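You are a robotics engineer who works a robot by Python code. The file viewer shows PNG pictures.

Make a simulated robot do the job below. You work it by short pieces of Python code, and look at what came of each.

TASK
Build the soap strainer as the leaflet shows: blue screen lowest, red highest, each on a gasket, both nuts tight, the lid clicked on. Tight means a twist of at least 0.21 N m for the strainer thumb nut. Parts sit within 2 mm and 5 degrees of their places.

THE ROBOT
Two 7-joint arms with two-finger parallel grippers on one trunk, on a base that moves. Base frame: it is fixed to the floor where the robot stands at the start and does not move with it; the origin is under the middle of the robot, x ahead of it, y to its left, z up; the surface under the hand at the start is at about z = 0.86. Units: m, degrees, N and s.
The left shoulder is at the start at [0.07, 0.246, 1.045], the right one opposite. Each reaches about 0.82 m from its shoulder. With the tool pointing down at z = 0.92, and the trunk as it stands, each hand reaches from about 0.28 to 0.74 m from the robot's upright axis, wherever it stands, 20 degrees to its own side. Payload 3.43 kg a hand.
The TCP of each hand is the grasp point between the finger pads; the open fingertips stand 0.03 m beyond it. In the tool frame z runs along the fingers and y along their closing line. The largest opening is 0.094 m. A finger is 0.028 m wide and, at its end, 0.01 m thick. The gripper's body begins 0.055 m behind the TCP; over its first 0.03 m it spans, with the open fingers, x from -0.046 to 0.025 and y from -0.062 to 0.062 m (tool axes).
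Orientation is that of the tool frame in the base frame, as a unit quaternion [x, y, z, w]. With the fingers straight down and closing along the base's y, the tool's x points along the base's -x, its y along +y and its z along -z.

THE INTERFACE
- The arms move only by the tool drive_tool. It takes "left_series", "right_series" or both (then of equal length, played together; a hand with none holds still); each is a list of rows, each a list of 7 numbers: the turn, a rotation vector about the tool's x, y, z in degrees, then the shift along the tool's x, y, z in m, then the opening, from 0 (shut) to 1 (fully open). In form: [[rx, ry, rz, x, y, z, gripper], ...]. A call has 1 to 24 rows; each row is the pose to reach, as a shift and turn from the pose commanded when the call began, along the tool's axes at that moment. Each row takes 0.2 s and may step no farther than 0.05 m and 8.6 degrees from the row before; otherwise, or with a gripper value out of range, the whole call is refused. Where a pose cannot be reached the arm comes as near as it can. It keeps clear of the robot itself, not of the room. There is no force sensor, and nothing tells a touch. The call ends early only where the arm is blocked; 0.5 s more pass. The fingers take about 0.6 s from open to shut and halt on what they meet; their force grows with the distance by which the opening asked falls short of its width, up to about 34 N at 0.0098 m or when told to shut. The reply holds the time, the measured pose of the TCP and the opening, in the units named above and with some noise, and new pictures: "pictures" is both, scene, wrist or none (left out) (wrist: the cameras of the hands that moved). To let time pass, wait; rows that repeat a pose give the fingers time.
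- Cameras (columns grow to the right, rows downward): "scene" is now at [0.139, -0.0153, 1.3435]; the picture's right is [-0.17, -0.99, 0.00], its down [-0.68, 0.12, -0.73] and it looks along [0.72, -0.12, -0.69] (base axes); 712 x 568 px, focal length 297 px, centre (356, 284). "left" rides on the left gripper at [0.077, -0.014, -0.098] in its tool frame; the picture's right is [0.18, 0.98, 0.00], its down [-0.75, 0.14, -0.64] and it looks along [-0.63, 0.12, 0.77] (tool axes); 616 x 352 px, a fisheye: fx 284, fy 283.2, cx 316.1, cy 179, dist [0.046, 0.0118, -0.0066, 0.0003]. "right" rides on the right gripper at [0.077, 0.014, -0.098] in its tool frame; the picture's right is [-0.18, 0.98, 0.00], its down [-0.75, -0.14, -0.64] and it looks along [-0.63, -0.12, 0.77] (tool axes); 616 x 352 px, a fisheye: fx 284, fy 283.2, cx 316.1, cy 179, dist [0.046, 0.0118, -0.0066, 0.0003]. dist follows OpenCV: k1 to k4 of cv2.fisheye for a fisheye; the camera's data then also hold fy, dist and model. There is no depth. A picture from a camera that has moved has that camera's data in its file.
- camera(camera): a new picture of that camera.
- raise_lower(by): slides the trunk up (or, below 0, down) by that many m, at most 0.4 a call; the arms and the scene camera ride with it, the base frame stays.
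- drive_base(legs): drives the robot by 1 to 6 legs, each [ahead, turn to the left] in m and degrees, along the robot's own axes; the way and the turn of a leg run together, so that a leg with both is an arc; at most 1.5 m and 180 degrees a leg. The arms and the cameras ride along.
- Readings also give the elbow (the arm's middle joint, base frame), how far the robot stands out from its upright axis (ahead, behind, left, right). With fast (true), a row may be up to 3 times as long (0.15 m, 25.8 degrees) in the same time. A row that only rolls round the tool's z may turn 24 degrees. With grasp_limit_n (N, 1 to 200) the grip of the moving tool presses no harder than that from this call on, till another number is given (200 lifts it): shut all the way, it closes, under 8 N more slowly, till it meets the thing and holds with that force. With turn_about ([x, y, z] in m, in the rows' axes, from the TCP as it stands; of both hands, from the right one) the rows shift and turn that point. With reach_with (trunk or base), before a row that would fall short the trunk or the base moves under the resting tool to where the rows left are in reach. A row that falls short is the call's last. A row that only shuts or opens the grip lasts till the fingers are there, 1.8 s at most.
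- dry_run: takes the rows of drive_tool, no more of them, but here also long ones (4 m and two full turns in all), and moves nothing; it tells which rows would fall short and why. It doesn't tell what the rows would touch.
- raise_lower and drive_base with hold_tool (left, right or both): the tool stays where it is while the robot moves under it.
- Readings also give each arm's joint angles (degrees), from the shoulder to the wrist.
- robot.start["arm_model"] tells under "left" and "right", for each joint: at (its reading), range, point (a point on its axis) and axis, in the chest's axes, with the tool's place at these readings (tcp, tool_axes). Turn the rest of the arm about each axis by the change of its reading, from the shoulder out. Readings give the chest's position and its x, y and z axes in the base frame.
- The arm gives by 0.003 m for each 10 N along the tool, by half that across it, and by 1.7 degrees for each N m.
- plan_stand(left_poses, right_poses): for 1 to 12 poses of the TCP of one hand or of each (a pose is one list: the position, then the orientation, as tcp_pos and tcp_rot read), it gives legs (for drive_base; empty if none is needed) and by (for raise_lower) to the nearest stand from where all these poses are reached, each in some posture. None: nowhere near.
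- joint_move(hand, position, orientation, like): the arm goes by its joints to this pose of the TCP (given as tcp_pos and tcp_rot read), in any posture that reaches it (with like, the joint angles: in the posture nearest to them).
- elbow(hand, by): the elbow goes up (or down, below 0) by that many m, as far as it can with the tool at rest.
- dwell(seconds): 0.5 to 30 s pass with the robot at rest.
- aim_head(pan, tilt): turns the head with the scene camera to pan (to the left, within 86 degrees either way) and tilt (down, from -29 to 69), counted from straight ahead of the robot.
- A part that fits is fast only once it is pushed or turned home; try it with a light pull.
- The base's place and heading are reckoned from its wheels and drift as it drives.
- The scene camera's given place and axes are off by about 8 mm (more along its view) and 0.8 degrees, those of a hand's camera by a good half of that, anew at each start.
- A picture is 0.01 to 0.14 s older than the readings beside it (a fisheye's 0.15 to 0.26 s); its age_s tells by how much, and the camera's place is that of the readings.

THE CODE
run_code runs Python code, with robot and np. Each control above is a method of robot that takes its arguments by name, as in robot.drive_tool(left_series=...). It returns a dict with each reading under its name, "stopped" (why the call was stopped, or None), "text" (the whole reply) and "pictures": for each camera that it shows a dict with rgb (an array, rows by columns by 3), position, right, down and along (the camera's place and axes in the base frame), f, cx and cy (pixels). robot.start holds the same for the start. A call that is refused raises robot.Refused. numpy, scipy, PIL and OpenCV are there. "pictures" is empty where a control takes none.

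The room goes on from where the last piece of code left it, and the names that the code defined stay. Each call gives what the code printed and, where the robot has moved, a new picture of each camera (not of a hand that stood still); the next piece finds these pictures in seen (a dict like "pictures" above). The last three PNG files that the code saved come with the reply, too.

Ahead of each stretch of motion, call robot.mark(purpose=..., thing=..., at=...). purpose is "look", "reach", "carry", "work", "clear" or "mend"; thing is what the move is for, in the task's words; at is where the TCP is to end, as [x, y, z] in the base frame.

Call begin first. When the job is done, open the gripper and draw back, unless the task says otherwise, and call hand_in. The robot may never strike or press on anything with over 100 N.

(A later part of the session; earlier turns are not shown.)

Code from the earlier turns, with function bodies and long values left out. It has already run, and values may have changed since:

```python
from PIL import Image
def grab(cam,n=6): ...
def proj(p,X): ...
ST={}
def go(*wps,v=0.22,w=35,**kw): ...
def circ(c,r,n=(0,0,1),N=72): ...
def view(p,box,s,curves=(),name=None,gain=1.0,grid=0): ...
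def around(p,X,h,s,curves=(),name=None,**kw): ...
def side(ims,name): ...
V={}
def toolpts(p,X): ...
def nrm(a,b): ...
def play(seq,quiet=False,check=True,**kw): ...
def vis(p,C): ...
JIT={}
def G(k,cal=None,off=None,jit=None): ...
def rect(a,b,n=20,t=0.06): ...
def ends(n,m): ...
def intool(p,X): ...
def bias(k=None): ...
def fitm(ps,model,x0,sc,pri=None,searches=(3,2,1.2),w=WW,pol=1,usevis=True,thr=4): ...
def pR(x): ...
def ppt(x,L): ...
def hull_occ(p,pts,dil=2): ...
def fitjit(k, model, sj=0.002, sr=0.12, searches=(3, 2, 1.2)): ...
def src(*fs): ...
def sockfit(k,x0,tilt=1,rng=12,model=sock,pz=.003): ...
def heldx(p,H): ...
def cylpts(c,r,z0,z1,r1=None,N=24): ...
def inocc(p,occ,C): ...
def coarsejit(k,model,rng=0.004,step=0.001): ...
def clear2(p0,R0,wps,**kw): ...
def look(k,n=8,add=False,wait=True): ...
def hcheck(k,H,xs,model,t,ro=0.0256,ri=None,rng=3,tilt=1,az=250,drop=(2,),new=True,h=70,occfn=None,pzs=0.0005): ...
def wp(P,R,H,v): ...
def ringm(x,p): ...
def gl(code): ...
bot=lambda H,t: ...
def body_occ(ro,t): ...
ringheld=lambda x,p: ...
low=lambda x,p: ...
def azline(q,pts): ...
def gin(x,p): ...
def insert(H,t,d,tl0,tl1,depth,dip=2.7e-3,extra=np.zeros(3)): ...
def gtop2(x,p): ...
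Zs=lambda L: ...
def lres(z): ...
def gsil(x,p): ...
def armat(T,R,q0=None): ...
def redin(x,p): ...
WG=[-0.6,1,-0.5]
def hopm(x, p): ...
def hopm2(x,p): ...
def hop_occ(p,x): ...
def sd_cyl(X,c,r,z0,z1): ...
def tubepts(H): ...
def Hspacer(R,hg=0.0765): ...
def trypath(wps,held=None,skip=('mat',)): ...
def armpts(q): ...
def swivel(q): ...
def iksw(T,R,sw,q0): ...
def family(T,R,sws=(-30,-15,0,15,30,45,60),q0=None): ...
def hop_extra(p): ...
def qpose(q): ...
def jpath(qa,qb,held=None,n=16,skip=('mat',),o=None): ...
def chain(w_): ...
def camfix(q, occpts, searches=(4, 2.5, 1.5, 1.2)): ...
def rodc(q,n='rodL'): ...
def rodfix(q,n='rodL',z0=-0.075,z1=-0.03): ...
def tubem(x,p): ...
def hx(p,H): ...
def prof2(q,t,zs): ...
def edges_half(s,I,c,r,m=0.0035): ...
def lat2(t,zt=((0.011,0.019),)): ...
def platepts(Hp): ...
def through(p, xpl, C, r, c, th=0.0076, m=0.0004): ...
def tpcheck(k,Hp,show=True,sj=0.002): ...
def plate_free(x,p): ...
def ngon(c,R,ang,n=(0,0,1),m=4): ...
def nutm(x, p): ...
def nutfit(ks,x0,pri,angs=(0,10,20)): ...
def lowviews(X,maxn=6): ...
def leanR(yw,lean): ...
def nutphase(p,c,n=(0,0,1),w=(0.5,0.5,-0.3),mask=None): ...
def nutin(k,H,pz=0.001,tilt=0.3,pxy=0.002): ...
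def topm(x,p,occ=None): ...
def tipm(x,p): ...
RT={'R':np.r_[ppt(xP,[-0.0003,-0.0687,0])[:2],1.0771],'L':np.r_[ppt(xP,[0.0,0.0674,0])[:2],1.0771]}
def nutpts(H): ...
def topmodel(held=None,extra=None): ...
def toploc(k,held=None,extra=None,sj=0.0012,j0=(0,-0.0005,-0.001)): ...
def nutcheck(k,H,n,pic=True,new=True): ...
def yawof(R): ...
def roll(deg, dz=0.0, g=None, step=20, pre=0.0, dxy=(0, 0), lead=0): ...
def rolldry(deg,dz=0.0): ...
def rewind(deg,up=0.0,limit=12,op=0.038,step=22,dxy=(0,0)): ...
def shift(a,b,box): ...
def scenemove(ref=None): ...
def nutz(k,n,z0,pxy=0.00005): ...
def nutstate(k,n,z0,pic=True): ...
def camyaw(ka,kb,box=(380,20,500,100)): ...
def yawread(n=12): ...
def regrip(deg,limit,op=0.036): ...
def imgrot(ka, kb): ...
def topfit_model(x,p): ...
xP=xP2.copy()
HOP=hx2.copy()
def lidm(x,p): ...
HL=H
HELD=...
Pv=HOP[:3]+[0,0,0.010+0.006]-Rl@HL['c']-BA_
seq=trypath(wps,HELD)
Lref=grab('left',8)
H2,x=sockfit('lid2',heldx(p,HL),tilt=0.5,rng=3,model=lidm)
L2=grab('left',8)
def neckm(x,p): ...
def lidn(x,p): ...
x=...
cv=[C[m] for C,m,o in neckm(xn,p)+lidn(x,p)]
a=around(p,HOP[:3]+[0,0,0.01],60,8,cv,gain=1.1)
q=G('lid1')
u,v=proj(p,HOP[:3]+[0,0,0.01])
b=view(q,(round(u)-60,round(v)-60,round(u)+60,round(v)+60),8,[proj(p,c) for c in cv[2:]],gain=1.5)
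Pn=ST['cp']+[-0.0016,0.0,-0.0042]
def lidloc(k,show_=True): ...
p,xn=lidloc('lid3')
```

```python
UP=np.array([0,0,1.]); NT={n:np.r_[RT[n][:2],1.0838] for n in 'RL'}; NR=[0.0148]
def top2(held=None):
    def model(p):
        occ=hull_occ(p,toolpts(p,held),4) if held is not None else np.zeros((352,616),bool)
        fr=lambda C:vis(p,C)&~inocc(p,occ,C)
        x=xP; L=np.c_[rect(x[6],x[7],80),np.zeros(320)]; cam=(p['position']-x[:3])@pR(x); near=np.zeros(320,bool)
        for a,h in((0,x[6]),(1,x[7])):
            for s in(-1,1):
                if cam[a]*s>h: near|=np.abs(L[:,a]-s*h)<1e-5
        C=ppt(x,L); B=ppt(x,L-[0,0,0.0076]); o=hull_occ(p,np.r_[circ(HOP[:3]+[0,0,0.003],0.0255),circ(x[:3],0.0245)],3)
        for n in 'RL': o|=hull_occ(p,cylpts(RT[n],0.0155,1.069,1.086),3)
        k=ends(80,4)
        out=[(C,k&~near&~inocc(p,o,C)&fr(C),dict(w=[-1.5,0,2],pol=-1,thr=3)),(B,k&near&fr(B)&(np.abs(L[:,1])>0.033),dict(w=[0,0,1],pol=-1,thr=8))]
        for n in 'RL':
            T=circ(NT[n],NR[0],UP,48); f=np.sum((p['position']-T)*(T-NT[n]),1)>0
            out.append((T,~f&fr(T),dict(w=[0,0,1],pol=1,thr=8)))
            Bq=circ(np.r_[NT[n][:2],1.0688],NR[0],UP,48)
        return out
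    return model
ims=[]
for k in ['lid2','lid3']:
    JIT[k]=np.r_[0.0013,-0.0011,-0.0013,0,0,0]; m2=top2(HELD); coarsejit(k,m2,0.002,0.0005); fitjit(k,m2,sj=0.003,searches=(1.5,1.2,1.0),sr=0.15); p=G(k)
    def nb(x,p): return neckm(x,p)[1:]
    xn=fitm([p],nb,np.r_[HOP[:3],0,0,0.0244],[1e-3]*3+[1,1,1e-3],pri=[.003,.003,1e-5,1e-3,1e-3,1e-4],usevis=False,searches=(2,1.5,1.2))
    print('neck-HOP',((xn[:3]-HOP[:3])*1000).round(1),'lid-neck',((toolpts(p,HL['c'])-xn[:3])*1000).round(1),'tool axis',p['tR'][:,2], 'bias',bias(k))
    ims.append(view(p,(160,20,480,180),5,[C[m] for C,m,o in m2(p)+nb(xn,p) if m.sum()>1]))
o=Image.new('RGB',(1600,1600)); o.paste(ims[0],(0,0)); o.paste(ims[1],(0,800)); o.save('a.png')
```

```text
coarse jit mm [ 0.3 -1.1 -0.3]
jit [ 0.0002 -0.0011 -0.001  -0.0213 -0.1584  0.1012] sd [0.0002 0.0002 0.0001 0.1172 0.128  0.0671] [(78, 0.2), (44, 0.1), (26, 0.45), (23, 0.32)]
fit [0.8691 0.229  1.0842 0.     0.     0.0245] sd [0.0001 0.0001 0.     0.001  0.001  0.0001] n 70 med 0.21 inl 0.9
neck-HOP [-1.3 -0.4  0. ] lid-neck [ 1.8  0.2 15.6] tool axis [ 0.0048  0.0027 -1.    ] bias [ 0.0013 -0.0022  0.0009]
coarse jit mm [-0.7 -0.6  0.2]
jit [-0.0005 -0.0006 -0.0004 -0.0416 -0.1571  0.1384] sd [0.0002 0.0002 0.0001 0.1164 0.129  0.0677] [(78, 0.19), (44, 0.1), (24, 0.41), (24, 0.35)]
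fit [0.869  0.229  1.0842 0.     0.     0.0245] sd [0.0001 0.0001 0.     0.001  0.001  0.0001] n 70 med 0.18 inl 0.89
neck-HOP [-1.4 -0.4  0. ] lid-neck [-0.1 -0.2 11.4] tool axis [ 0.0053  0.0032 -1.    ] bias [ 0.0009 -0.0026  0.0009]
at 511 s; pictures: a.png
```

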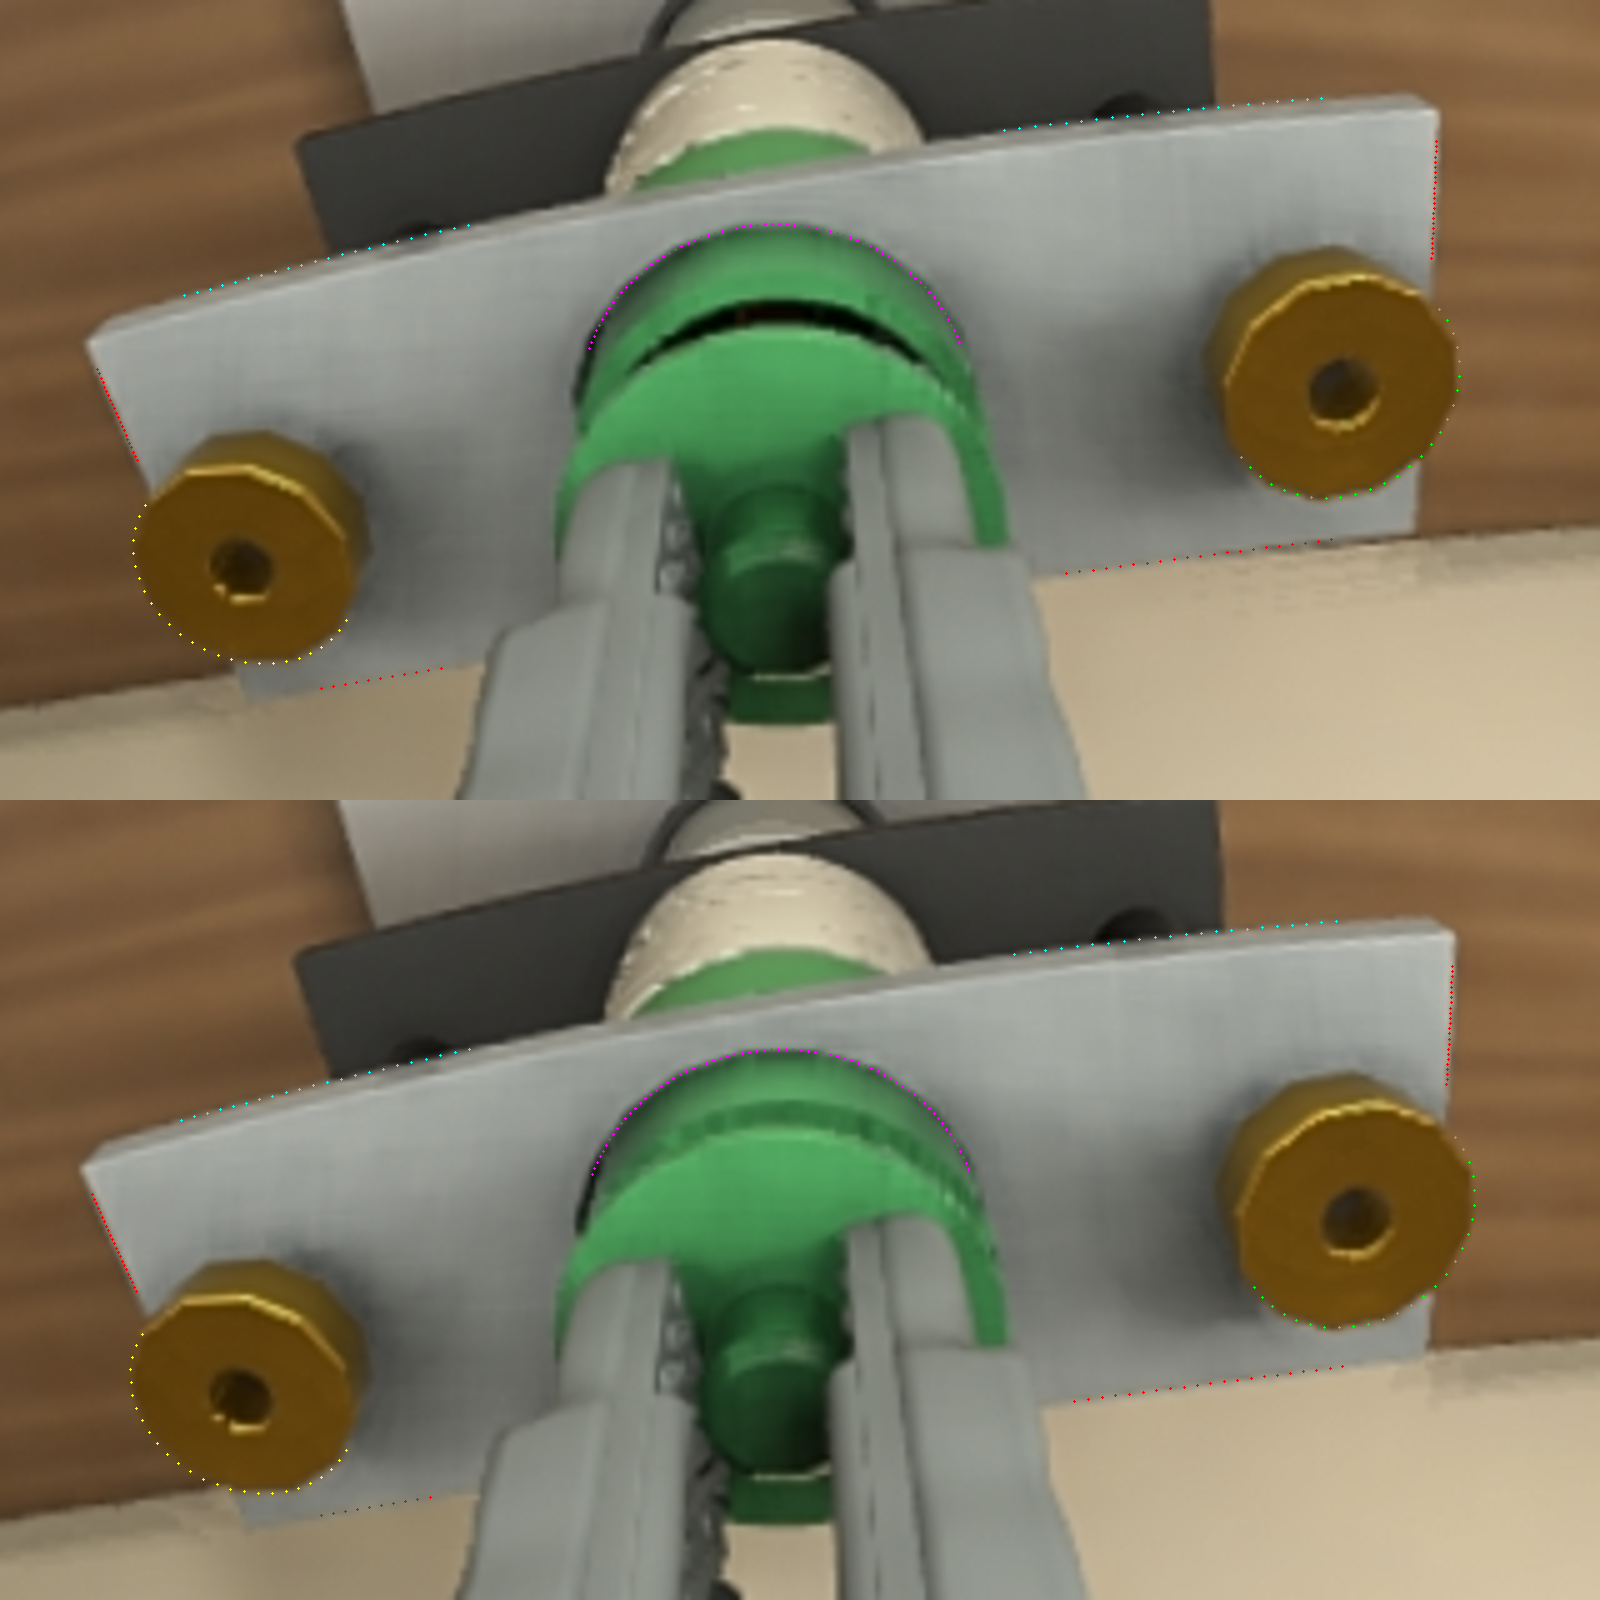

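```python
def lidloc(k,wait=True):
    look(k,wait=wait); JIT[k]=np.r_[-0.0002,-0.0008,-0.0006,0,0,0]; m2=top2(HELD); coarsejit(k,m2,0.002,0.0005); fitjit(k,m2,sj=0.003,searches=(1.5,1.2,1.0),sr=0.15); p=G(k)
    xn=fitm([p],nb,np.r_[HOP[:3]+[-0.0013,-0.0004,0],0,0,0.0244],[1e-3]*3+[1,1,1e-3],pri=[.003,.003,1e-5,1e-3,1e-3,1e-4],usevis=False,searches=(2,1.5,1.2))
    def far(x,p): return lidn(x,p)[1:]
    x=fitm([p],far,heldx(p,HL),[1e-3]*3+[1,1]+[1e-3]*4,pri=[1e-5,1e-3,.003,.01,.01]+[1e-5]*4,usevis=False,searches=(3,1.5,1.2))
    print('neck-HOP',((xn[:3]-HOP[:3])*1000).round(1),'nominal lid-neck',((toolpts(p,HL['c'])-xn[:3])*1000).round(1),'lid in tool',(intool(p,x[:3])*1000).round(1),'lid-neck',((x[:3]-xn[:3])*1000).round(1),'tool axis',p['tR'][:,2],'bias',(bias(k)*1000).round(1))
    side([view(p,(255,50,375,180),7,[C[m] for C,m,o in nb(xn,p)+lidn(x,p) if m.sum()>1]),view(p,(160,20,480,202),3,[C[m] for C,m,o in m2(p) if m.sum()>1])],'a.png'); return p
Pz0=ST['cp'].copy()
Pn=Pz0+[0.0002,0.0002,-0.0105]
robot.mark(purpose='work',thing='lid',at=list(map(float,Pn)))
go((Pn,None,None,0.012))
p=lidloc('lid4')
```

```text
t 512.4 stopped None tcp [0.87   0.2292 1.1199] err mm [ 1.6 -2.5  3.9] deg [ 0.11 -0.11 -0.11] open 0.0161 q [130.0, 1.4, -26.2, 59.0, 45.9, -88.8, 45.0] elbow [0.5583, 0.1143, 1.371] chest z 1.2049
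lid4 tcp [0.87   0.2297 1.1195] vs cmd mm [ 1.6 -2.   3.6] [ 0.21 -0.19 -0.19]
coarse jit mm [-0.2 -0.3 -0.1]
jit [-0.0002 -0.0002 -0.0005 -0.0241 -0.1691  0.1208] sd [0.0001 0.0002 0.0001 0.1139 0.1272 0.0683] [(78, 0.19), (44, 0.11), (25, 0.51), (22, 0.35)]
fit [0.8691 0.229  1.0842 0.     0.     0.0245] sd [0.0001 0.0001 0.     0.001  0.001  0.0001] n 70 med 0.3 inl 0.83
fit [ 0.8697  0.2294  1.0871 -0.3265 -0.15    0.0245  0.003   0.008   0.0111] sd [0.     0.0008 0.0003 0.01   0.01   0.     0.     0.     0.    ] n 11 med 0.09 inl 1.0
neck-HOP [-1.4 -0.4  0. ] nominal lid-neck [0.6 0.4 3.1] lid in tool [ 0.3 -0.1 31.9] lid-neck [0.6 0.5 2.9] tool axis [ 0.0057  0.0026 -1.    ] bias [ 1.5 -2.2  3.1]
at 513 s; pictures: scene, right, a.png
```

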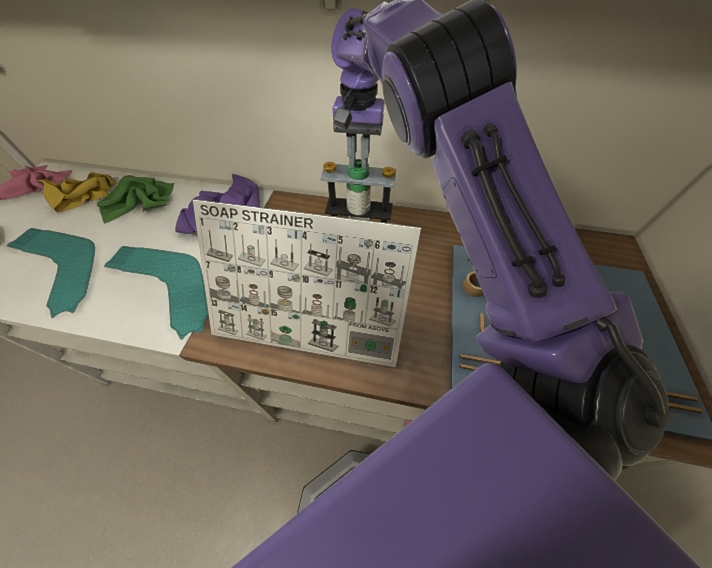

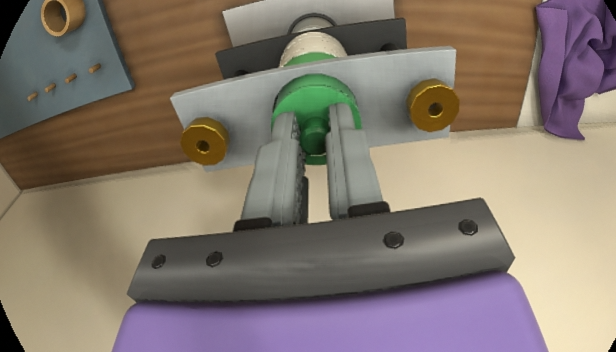

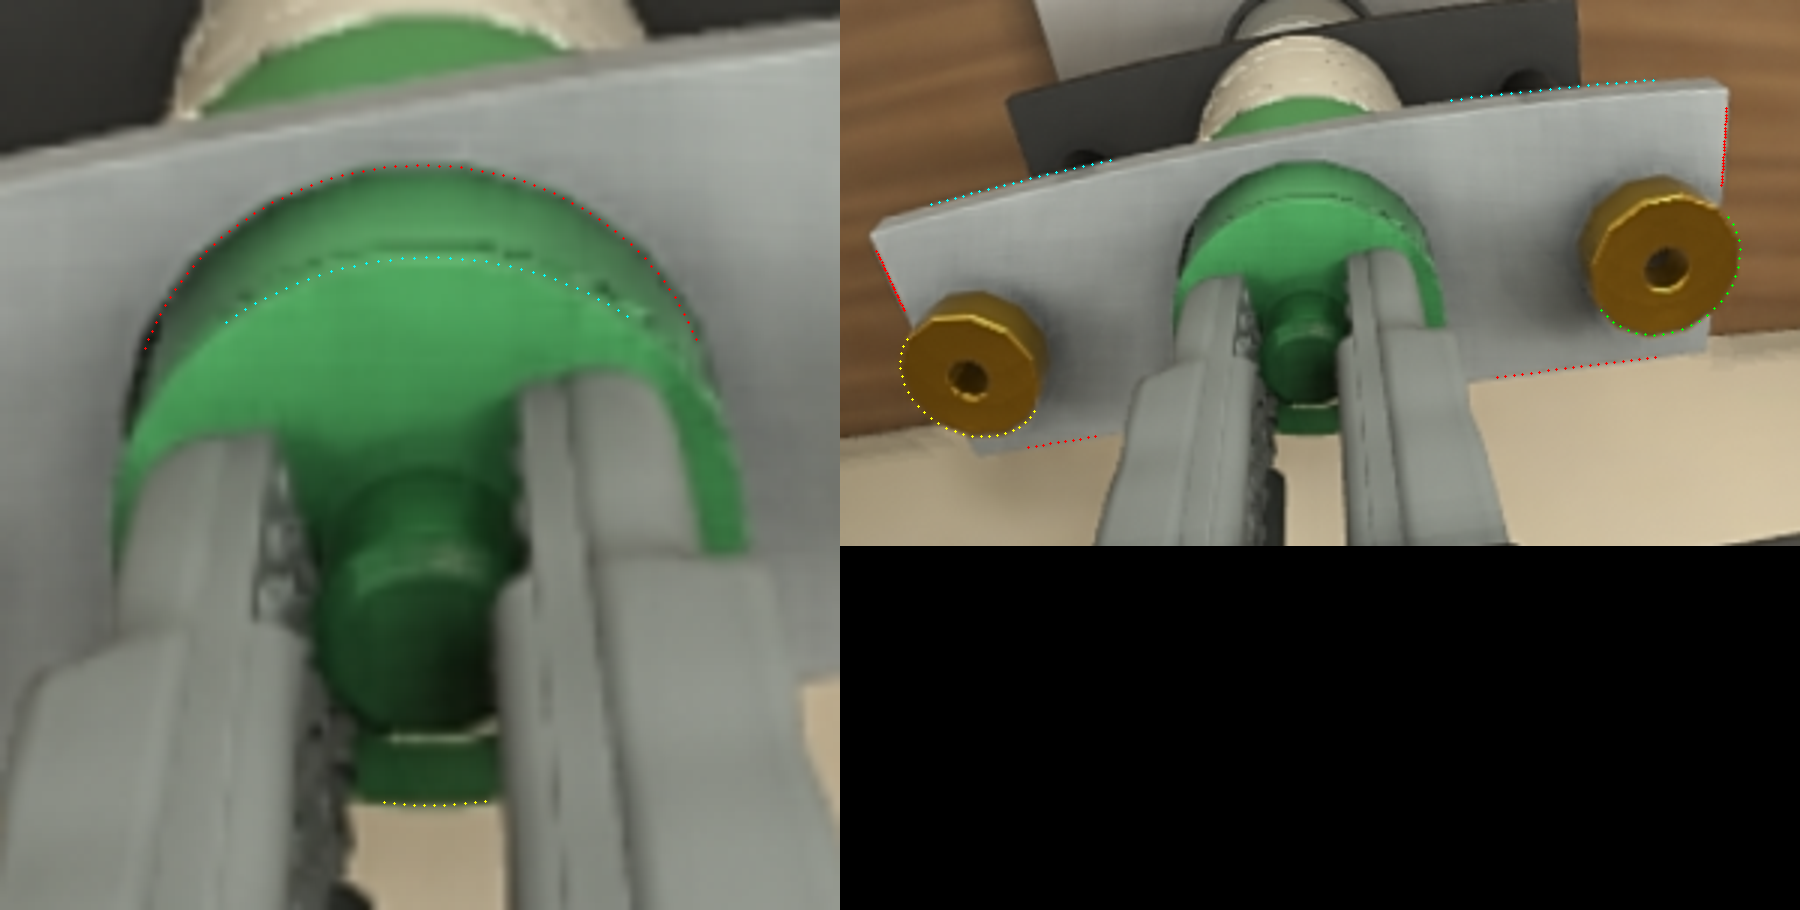

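```python
Pz1=ST['cp'].copy()
Pn=Pz1+[0,0,-0.0085]
robot.mark(purpose='work',thing='lid',at=list(map(float,Pn)))
go((Pn,None,None,0.012))
p=lidloc('lid5')
```

```text
t 514.4 stopped None tcp [0.8695 0.2293 1.1196] err mm [ 1.1 -2.4 12.1] deg [ 0.34 -0.57 -0.11] open 0.0161 q [130.0, 1.3, -26.3, 59.5, 45.6, -87.6, 44.3] elbow [0.5599, 0.1128, 1.3724] chest z 1.2056
lid5 tcp [0.8686 0.2296 1.1189] vs cmd mm [ 0.2 -2.1 11.4] [ 0.37 -0.68 -0.16]
coarse jit mm [ 0.3 -0.3 -0.6]
jit [ 0.0006 -0.0004 -0.001  -0.0041 -0.1748  0.125 ] sd [0.0001 0.0002 0.0001 0.1129 0.1255 0.0689] [(76, 0.21), (44, 0.1), (25, 0.48), (22, 0.32)]
fit [0.869  0.229  1.0842 0.     0.     0.0245] sd [0.0001 0.0001 0.     0.001  0.001  0.0001] n 69 med 0.2 inl 0.9
fit [ 0.8693  0.2293  1.0859 -0.8113 -0.3552  0.0245  0.003   0.008   0.0111] sd [0.     0.0008 0.0002 0.01   0.01   0.     0.     0.     0.    ] n 12 med 0.1 inl 1.0
neck-HOP [-1.4 -0.4  0. ] nominal lid-neck [0.3 0.3 1.9] lid in tool [ 0.3 -0.2 32. ] lid-neck [0.3 0.3 1.6] tool axis [ 0.0142  0.0062 -0.9999] bias [ 0.8 -2.4 10.3]
at 515 s; pictures: scene, a.png
```

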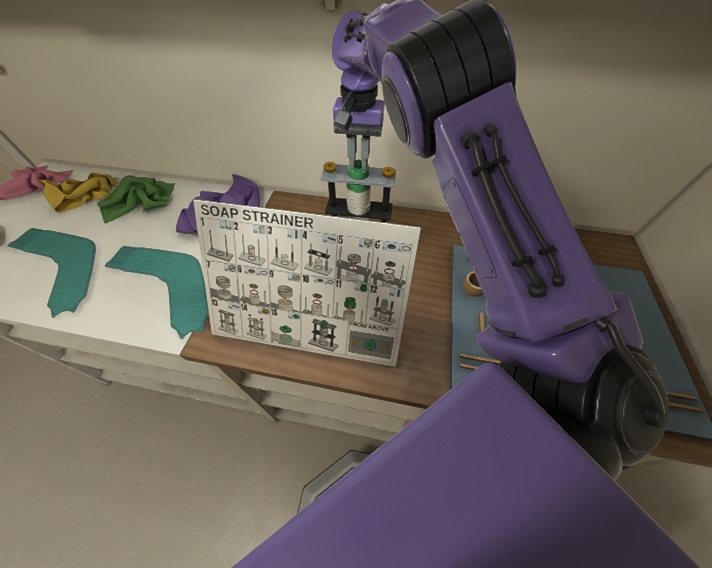

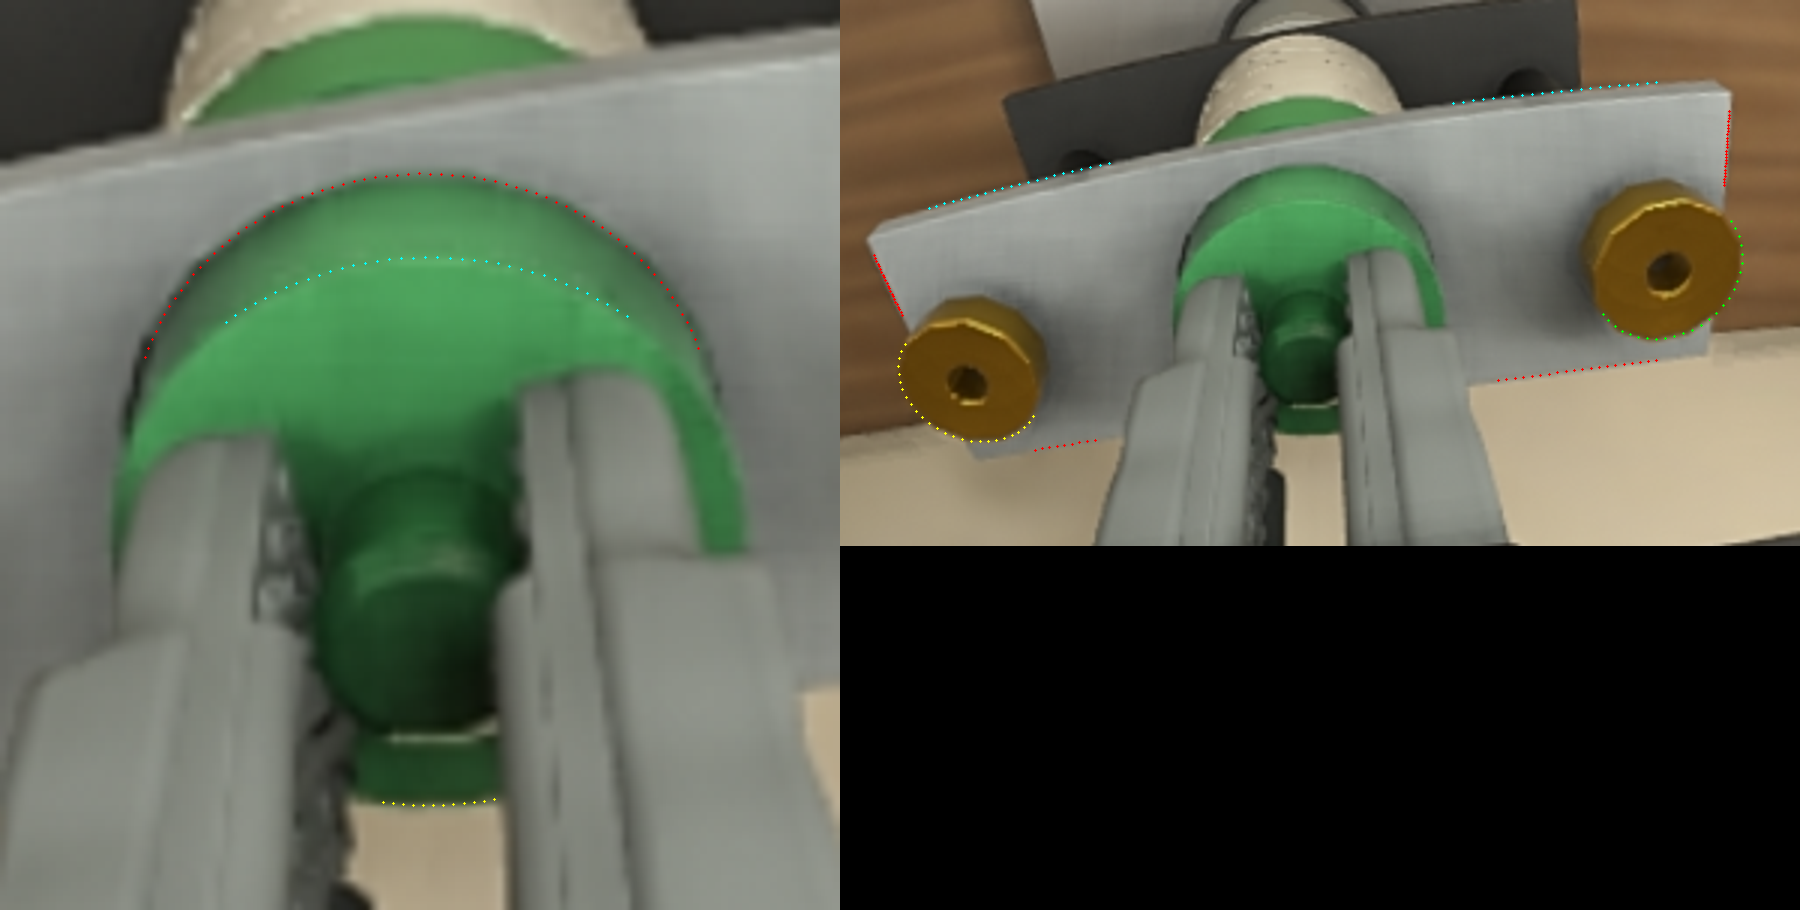

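```python
Pz2=ST['cp'].copy()
Pn=Pz2+[0,0,0.0094+0.002]
robot.mark(purpose='work',thing='lid',at=list(map(float,Pn)))
go((Pn,None,None,0.015))
p=lidloc('lid6')
```

```text
t 516.5 stopped None tcp [0.8694 0.2293 1.1196] err mm [ 1.  -2.4  0.7] deg [ 0.11 -0.11 -0.23] open 0.0161 q [130.4, 1.3, -26.1, 59.5, 45.6, -88.6, 45.0] elbow [0.5606, 0.1114, 1.37] chest z 1.205
lid6 tcp [0.8698 0.2296 1.1202] vs cmd mm [ 1.4 -2.   1.3] [ 0.27 -0.14 -0.19]
coarse jit mm [-1.2  0.2  0.4]
jit [-0.0008 -0.0001 -0.0005 -0.027  -0.1571  0.1466] sd [0.0001 0.0002 0.0001 0.1135 0.1269 0.0684] [(75, 0.2), (44, 0.11), (25, 0.42), (24, 0.33)]
fit [0.8688 0.2292 1.0842 0.     0.     0.0245] sd [0.0001 0.0001 0.     0.001  0.001  0.0001] n 68 med 0.1 inl 0.87
fit [ 0.8689  0.2295  1.0877 -0.2869 -0.1836  0.0245  0.003   0.008   0.0111] sd [0.     0.0008 0.0003 0.01   0.01   0.     0.     0.     0.    ] n 11 med 0.08 inl 1.0
neck-HOP [-1.6 -0.2  0. ] nominal lid-neck [0.1 0.2 3.7] lid in tool [ 0.3 -0.1 31.9] lid-neck [0.1 0.3 3.5] tool axis [ 0.005   0.0032 -1.    ] bias [ 0.7 -2.2  0.7]
at 517 s; pictures: scene, a.png
```

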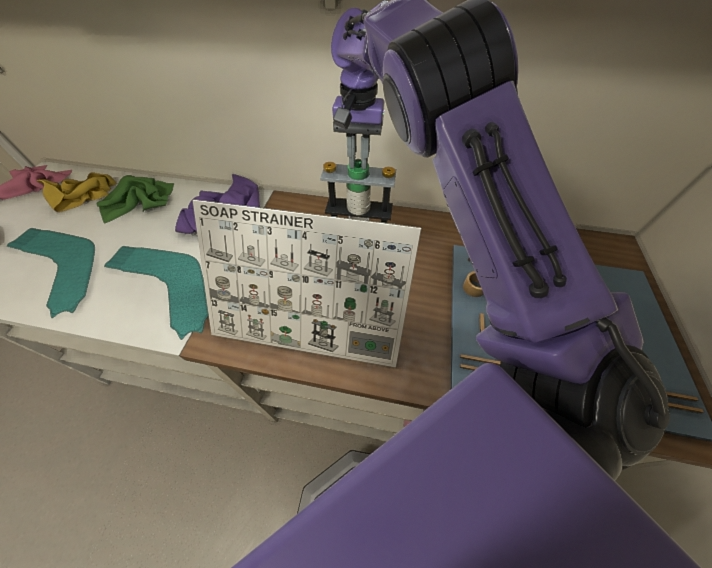

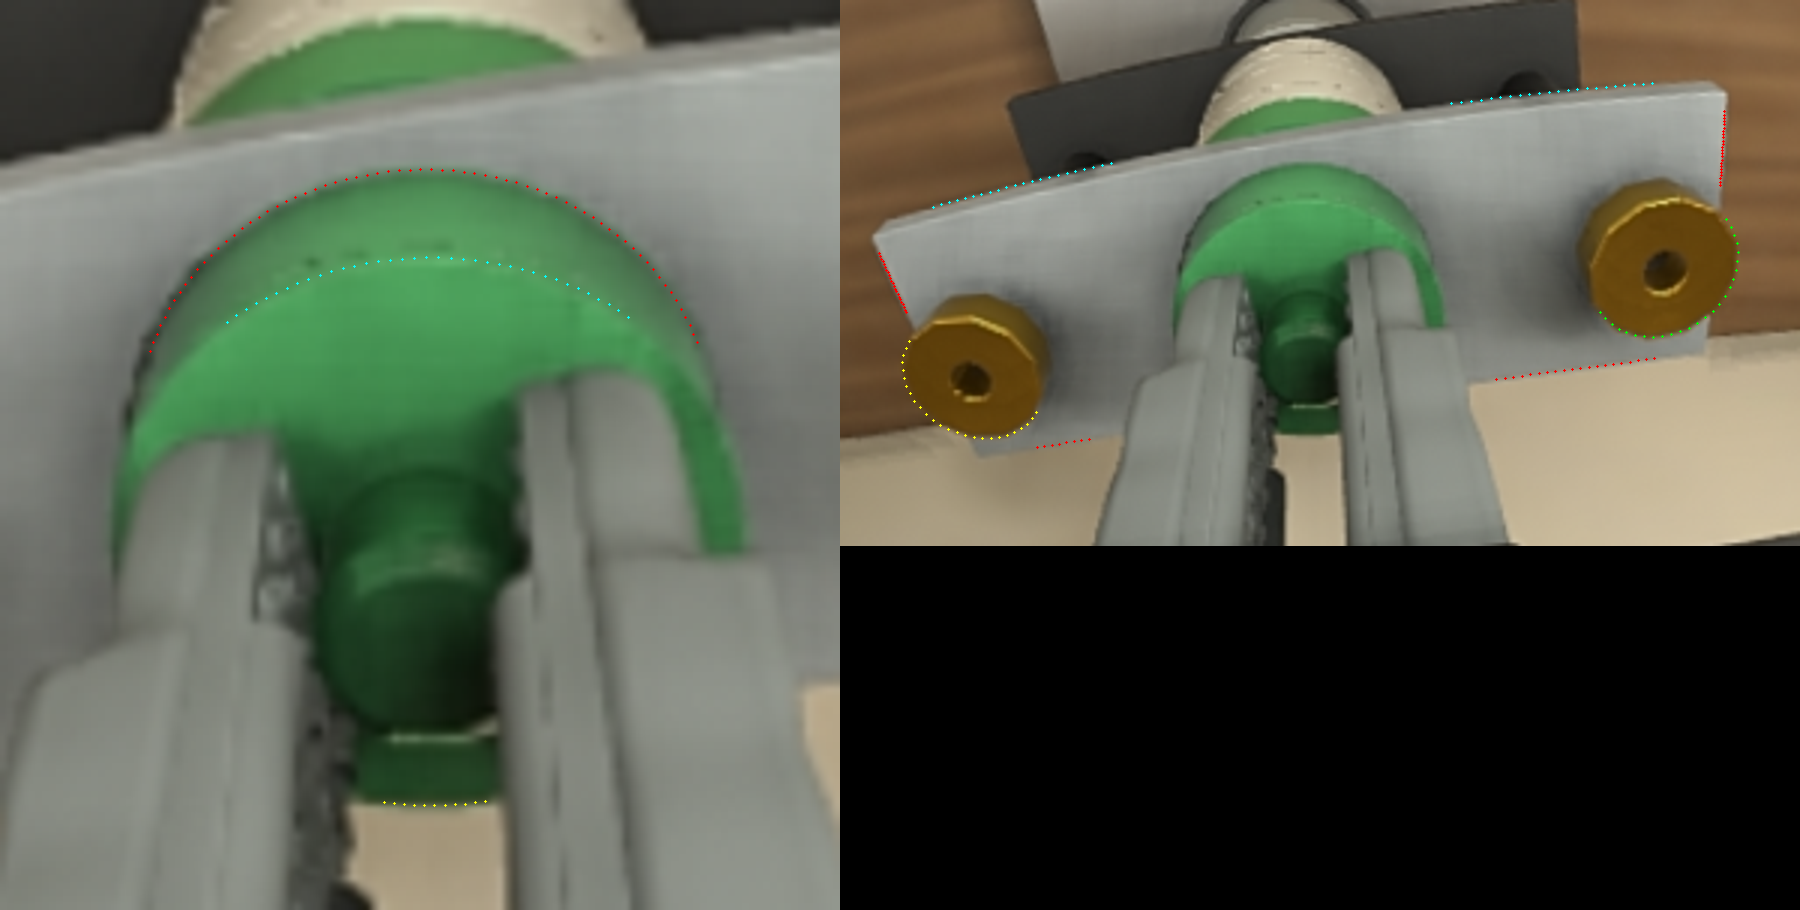

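```python
Pz3=ST['cp'].copy()
Pn=Pz3+[0,0,0.0022]
robot.mark(purpose='work',thing='lid',at=list(map(float,Pn)))
go((Pn,None,None,0.008))
p=lidloc('lid7')
```

```text
t 517.9 stopped None tcp [0.87   0.2297 1.1203] err mm [ 1.6 -2.  -0.8] deg [ 0.11  0.   -0.34] open 0.0161 q [130.4, 1.5, -26.1, 59.3, 45.6, -88.9, 45.1] elbow [0.5604, 0.1122, 1.3715] chest z 1.205
lid7 tcp [0.8699 0.2296 1.1205] vs cmd mm [ 1.5 -2.1 -0.6] [ 0.22 -0.08 -0.13]
coarse jit mm [-0.2 -0.8  0.4]
jit [-0.0001 -0.0009 -0.0003 -0.0249 -0.166   0.1298] sd [0.0001 0.0002 0.0001 0.1144 0.1285 0.0682] [(77, 0.19), (44, 0.11), (25, 0.5), (24, 0.26)]
fit [0.869  0.2289 1.0842 0.     0.     0.0245] sd [0.0001 0.0001 0.     0.001  0.001  0.0001] n 70 med 0.25 inl 0.83
fit [ 0.8696  0.2288  1.0884 -0.2137 -0.1513  0.0245  0.003   0.008   0.0111] sd [0.     0.0008 0.0003 0.01   0.01   0.     0.     0.     0.    ] n 11 med 0.09 inl 1.0
neck-HOP [-1.4 -0.5  0. ] nominal lid-neck [ 0.6 -0.2  4.3] lid in tool [ 0.3 -0.  31.9] lid-neck [ 0.6 -0.1  4.1] tool axis [ 0.0037  0.0026 -1.    ] bias [ 1.4 -2.9 -0.8]
at 518 s; pictures: scene, a.png
```

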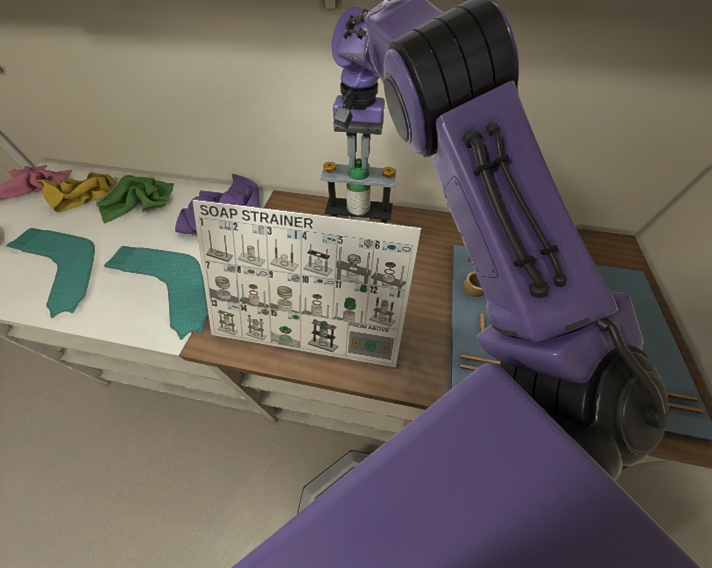

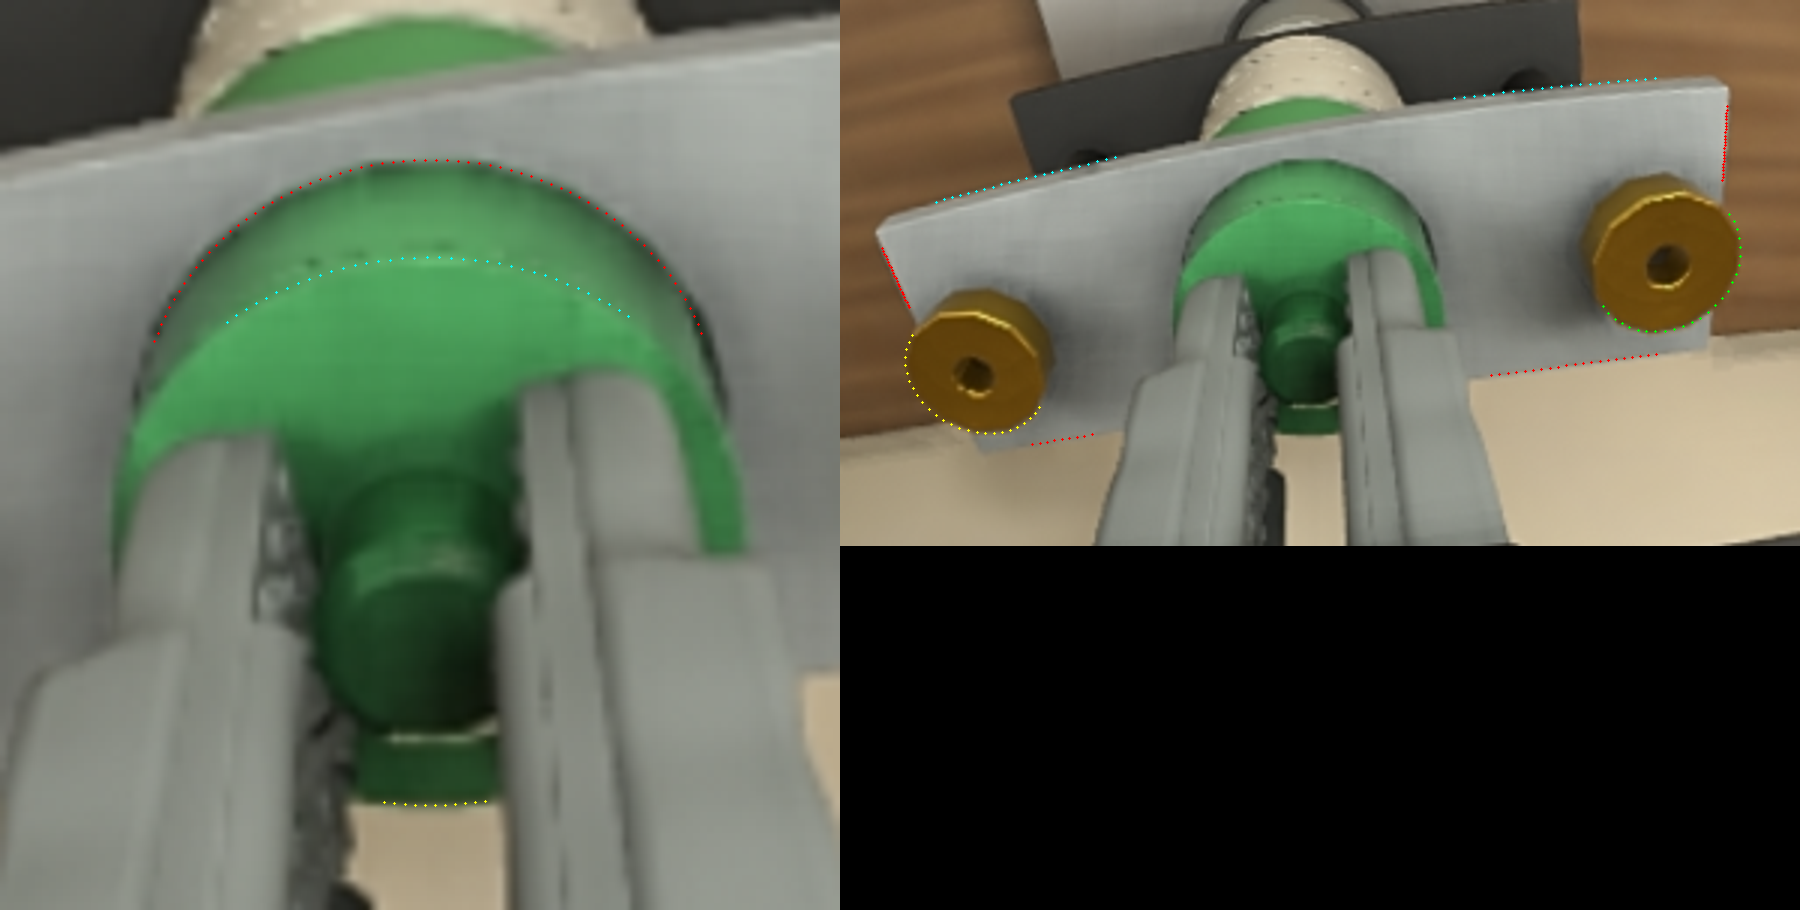

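```python
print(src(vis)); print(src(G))
a,b=G('lid6'),G('lid7')
side([view(q,(270,40,360,110),9,gain=1.0) for q in (a,b)],'a.png')
print([ (k,V[k]['cp'].round(3)) for k in V if np.linalg.norm(V[k]['cp'][:2]-HOP[:2])<0.3 and np.linalg.norm(V[k]['cp'][:2]-HOP[:2])>0.1][-12:])
```

```text
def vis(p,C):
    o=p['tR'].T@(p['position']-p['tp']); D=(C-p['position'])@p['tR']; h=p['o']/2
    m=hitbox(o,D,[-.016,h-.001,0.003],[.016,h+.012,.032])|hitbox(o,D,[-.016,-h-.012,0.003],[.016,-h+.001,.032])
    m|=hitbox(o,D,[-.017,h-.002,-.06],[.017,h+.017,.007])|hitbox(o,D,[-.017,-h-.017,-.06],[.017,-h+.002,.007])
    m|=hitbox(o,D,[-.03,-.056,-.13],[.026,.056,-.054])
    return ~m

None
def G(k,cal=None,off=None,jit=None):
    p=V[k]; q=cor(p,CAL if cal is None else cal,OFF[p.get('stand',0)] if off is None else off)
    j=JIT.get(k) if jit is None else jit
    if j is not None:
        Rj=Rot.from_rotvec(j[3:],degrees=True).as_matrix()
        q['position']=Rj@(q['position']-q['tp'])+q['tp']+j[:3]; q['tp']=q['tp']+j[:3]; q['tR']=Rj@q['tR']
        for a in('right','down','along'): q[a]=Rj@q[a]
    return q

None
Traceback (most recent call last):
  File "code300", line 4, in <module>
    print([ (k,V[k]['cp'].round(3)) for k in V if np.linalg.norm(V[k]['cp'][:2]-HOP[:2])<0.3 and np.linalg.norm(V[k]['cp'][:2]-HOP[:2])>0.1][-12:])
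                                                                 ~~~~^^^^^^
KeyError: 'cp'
at 518 s; pictures: a.png
```

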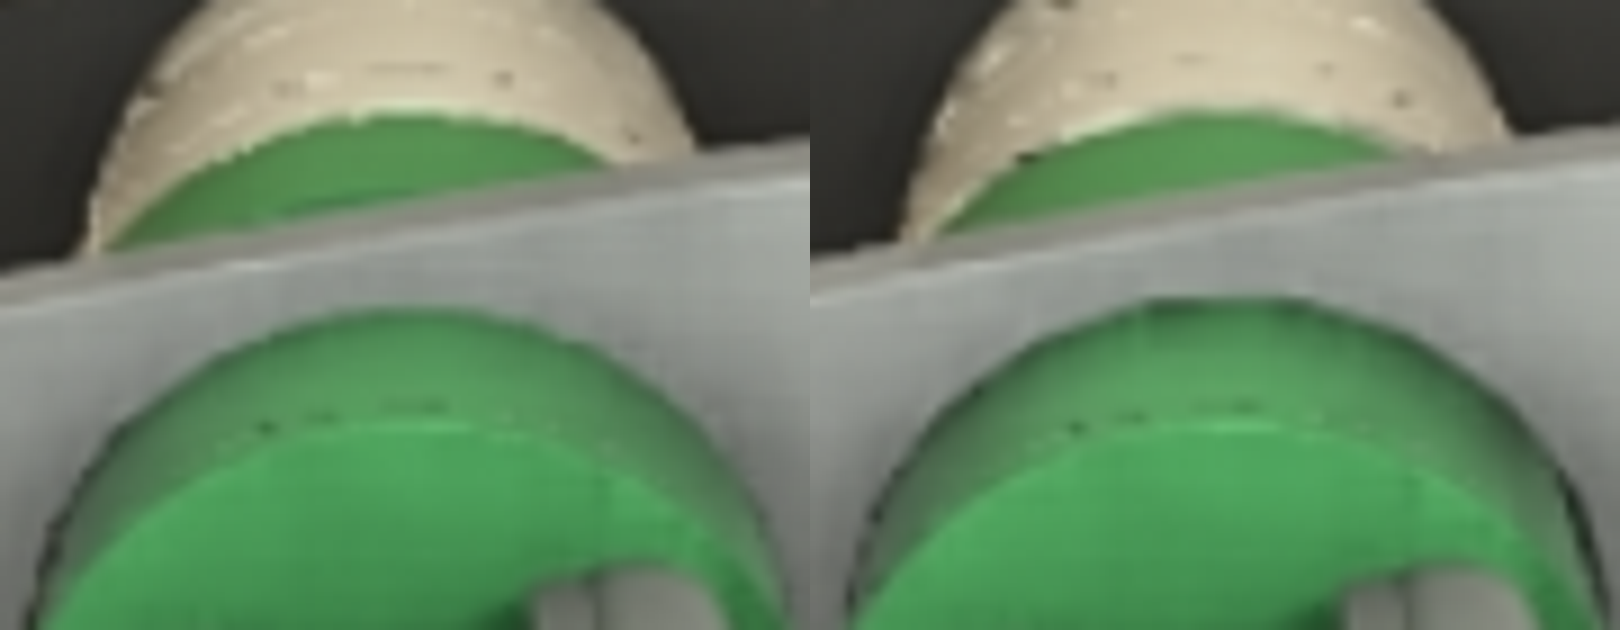

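```python
prev=None
for k in V:
    v=V[k]
    if 'cp' not in v: continue
    q=G(k,jit=np.zeros(6))
    if prev is not None and np.linalg.norm(v['cp'][:2]-HOP[:2])<0.1 and v.get('stand')==4:
        print(k,'dz cmd %.1f'%((v['cp'][2]-prev[2])*1000),'z',v['cp'][2].round(3),'bias',((q['tp']-v['cp'])*1000).round(1))
    prev=v['cp']
```

```text
dp6 dz cmd 1.7 z 1.122 bias [ 0.6 -3.   1.4]
dp7 dz cmd -8.0 z 1.114 bias [-0.4 -1.   1.8]
dp8 dz cmd -24.0 z 1.09 bias [-1.5 -2.4 13.3]
dp9 dz cmd 13.0 z 1.103 bias [-0.1 -2.6  0.1]
dp10 dz cmd 0.0 z 1.103 bias [ 0.5 -2.   2. ]
dp11 dz cmd -6.0 z 1.097 bias [ 0.1 -2.6  5.5]
dp12 dz cmd 0.0 z 1.097 bias [ 0.3 -2.   0.8]
dp13 dz cmd -100.5 z 0.996 bias [ 0.7 -1.4  1.8]
dp14 dz cmd -6.0 z 0.99 bias [ 0.5 -1.4  7. ]
dp_rel dz cmd 5.0 z 0.995 bias [-0.2 -1.8  1.9]
fun3 dz cmd 103.9 z 1.04 bias [ 0.9 -2.   0.9]
fun4 dz cmd -39.5 z 1.001 bias [ 1.1 -1.2  3.4]
fun5 dz cmd 0.0 z 1.001 bias [ 0.8 -1.4  1.1]
g1d dz cmd 134.5 z 1.033 bias [ 0.9 -1.4  0.2]
g1e dz cmd -13.2 z 1.02 bias [ 0.7 -0.8  2.5]
g1f dz cmd 0.0 z 1.02 bias [ 0.2 -0.7  2.6]
g1g dz cmd 1.8 z 1.022 bias [ 0.3 -1.9  2.3]
g1h dz cmd 0.0 z 1.022 bias [ 1.  -2.4  1.9]
g1i dz cmd -0.5 z 1.021 bias [-0.2 -3.3  1.5]
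g1j dz cmd 0.0 z 1.021 bias [ 0.5 -1.2  2.3]
bl4 dz cmd 126.1 z 1.035 bias [ 2.  -1.7  2.5]
bl5 dz cmd 0.0 z 1.035 bias [ 1.9 -1.8  2.7]
bl6 dz cmd -17.7 z 1.017 bias [-0.9 -3.   2.2]
bl7 dz cmd 0.0 z 1.017 bias [ 0.4 -2.4  0.9]
r2c dz cmd 127.8 z 1.042 bias [ 1.5 -1.1  1.6]
r2d dz cmd -16.8 z 1.026 bias [ 0.2 -2.5  3.5]
r2e dz cmd 2.8 z 1.028 bias [-0.6 -2.   0.6]
r2f dz cmd -1.2 z 1.027 bias [ 1.1 -2.3  1.7]
g2d dz cmd 156.7 z 1.057 bias [ 2.  -3.2  1.6]
g2e dz cmd -9.7 z 1.047 bias [ 1.6 -2.9  1.8]
g2f dz cmd -0.4 z 1.047 bias [ 1.6 -2.6  1.5]
ye2 dz cmd 147.1 z 1.06 bias [-0.3 -2.   1.6]
ye3 dz cmd -18.4 z 1.041 bias [ 1.  -1.6  2.6]
ye4 dz cmd 0.0 z 1.041 bias [ 1.2 -1.6  2.3]
r1c dz cmd 153.6 z 1.07 bias [-0.5 -2.9  0.8]
r1d dz cmd -15.4 z 1.054 bias [ 0.9 -2.4  2.3]
r1e dz cmd -0.2 z 1.054 bias [ 0.9 -1.8  1.8]
g3d dz cmd 140.1 z 1.081 bias [ 1.  -1.7  1.1]
g4e dz cmd 146.2 z 1.081 bias [ 2.  -1.6  1.8]
g4f dz cmd -9.7 z 1.071 bias [ 0.7 -2.3  1.8]
g4g dz cmd -0.4 z 1.071 bias [-0.2 -2.2  0.5]
re3 dz cmd 177.3 z 1.084 bias [ 1.1 -2.6  2.2]
re4 dz cmd -19.1 z 1.065 bias [ 0.9 -2.4  2.3]
re5 dz cmd 0.0 z 1.065 bias [ 1.1 -1.8  2.5]
ho2 dz cmd 177.2 z 1.109 bias [ 0.9 -1.9  1.7]
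ho3 dz cmd -15.5 z 1.094 bias [ 0.2 -2.2  2.1]
ho4 dz cmd 0.0 z 1.094 bias [ 1.1 -2.7  0.5]
s2c dz cmd 215.3 z 1.182 bias [ 0.5 -1.1  2.1]
s2d dz cmd -24.0 z 1.158 bias [ 0.7 -2.1  2.1]
s2e dz cmd -92.1 z 1.066 bias [ 0.4 -2.6  3. ]
s3c dz cmd 214.5 z 1.181 bias [ 1.  -2.5  2.5]
s3d dz cmd 13.6 z 1.195 bias [ 1.2 -1.6  1.1]
s3e dz cmd -23.0 z 1.172 bias [ 1.3 -2.8  2.7]
s3f dz cmd -89.0 z 1.083 bias [ 1.3 -1.6  2.7]
s3g dz cmd 0.0 z 1.083 bias [ 1.4 -1.6  2.5]
tp2 dz cmd 220.8 z 1.122 bias [ 1.4 -2.5  0.8]
tp3 dz cmd -10.8 z 1.112 bias [ 1.  -2.   1.3]
tp4 dz cmd -14.8 z 1.097 bias [ 0.9 -2.5  1.3]
tp5 dz cmd -7.2 z 1.09 bias [ 1.  -1.7  3.8]
tp6 dz cmd 2.0 z 1.092 bias [ 1.1 -1.7  1.7]
nu3 dz cmd 212.5 z 1.117 bias [-0.3 -3.9  3.2]
nu4 dz cmd -10.4 z 1.106 bias [-0.5 -3.3  3.6]
nu5 dz cmd -2.0 z 1.104 bias [ 0.2 -2.3  4.9]
nu6 dz cmd -0.3 z 1.104 bias [ 0.3 -3.2  4.6]
nu7 dz cmd 1.5 z 1.106 bias [-0.1 -1.9  1.6]
nu8 dz cmd -1.8 z 1.104 bias [-0.2 -3.9  2.7]
nu9 dz cmd -1.4 z 1.102 bias [ 0.7 -3.7  2. ]
nu10 dz cmd -0.8 z 1.102 bias [-0.3 -3.5  1.5]
nu11 dz cmd 0.0 z 1.102 bias [ 0.4 -3.6  1.4]
nu12 dz cmd 1.3 z 1.103 bias [-0.8 -3.6  2.2]
nu13 dz cmd -0.8 z 1.102 bias [-0.5 -1.9  0.9]
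nu14 dz cmd -0.1 z 1.102 bias [ 0.2 -2.3  2.4]
nu15 dz cmd 0.0 z 1.102 bias [ 0.3 -3.5  1.8]
nu16 dz cmd 0.0 z 1.102 bias [ 0.2 -2.2  2.6]
nu17 dz cmd 0.0 z 1.102 bias [ 0.3 -2.1  2.3]
nu18 dz cmd 0.0 z 1.102 bias [ 1.6 -2.5  2.6]
nu19 dz cmd 0.0 z 1.102 bias [ 1.4 -2.4  1.8]
nu20 dz cmd 0.0 z 1.102 bias [ 0.1 -2.8  1.5]
nu21 dz cmd 0.0 z 1.102 bias [ 0.5 -2.7  1.2]
nv2 dz cmd 211.9 z 1.117 bias [-0.1 -1.5  1.3]
nv3 dz cmd -8.8 z 1.108 bias [-0.4 -1.6  2.1]
nv4 dz cmd -2.0 z 1.106 bias [ 0.5 -1.6  2.8]
nv5 dz cmd 1.5 z 1.107 bias [ 1.1 -2.1  2.1]
nv6 dz cmd -4.2 z 1.103 bias [-0.2 -0.9  1.1]
nv7 dz cmd -0.7 z 1.102 bias [ 0.7 -2.2  1.9]
nv8 dz cmd 0.0 z 1.102 bias [ 0.9 -1.9  1.6]
nv9 dz cmd 0.0 z 1.102 bias [ 1.2 -1.9  1.2]
lid2 dz cmd 219.9 z 1.131 bias [ 1.  -1.1  1.9]
lid3 dz cmd -4.2 z 1.126 bias [ 1.5 -2.   1.3]
lid4 dz cmd -10.5 z 1.116 bias [ 1.6 -2.   3.6]
lid5 dz cmd -8.5 z 1.107 bias [ 0.2 -2.1 11.4]
lid6 dz cmd 11.4 z 1.119 bias [ 1.4 -2.   1.3]
lid7 dz cmd 2.2 z 1.121 bias [ 1.5 -2.1 -0.6]
at 518 s; pictures: none, as the robot has not moved
```

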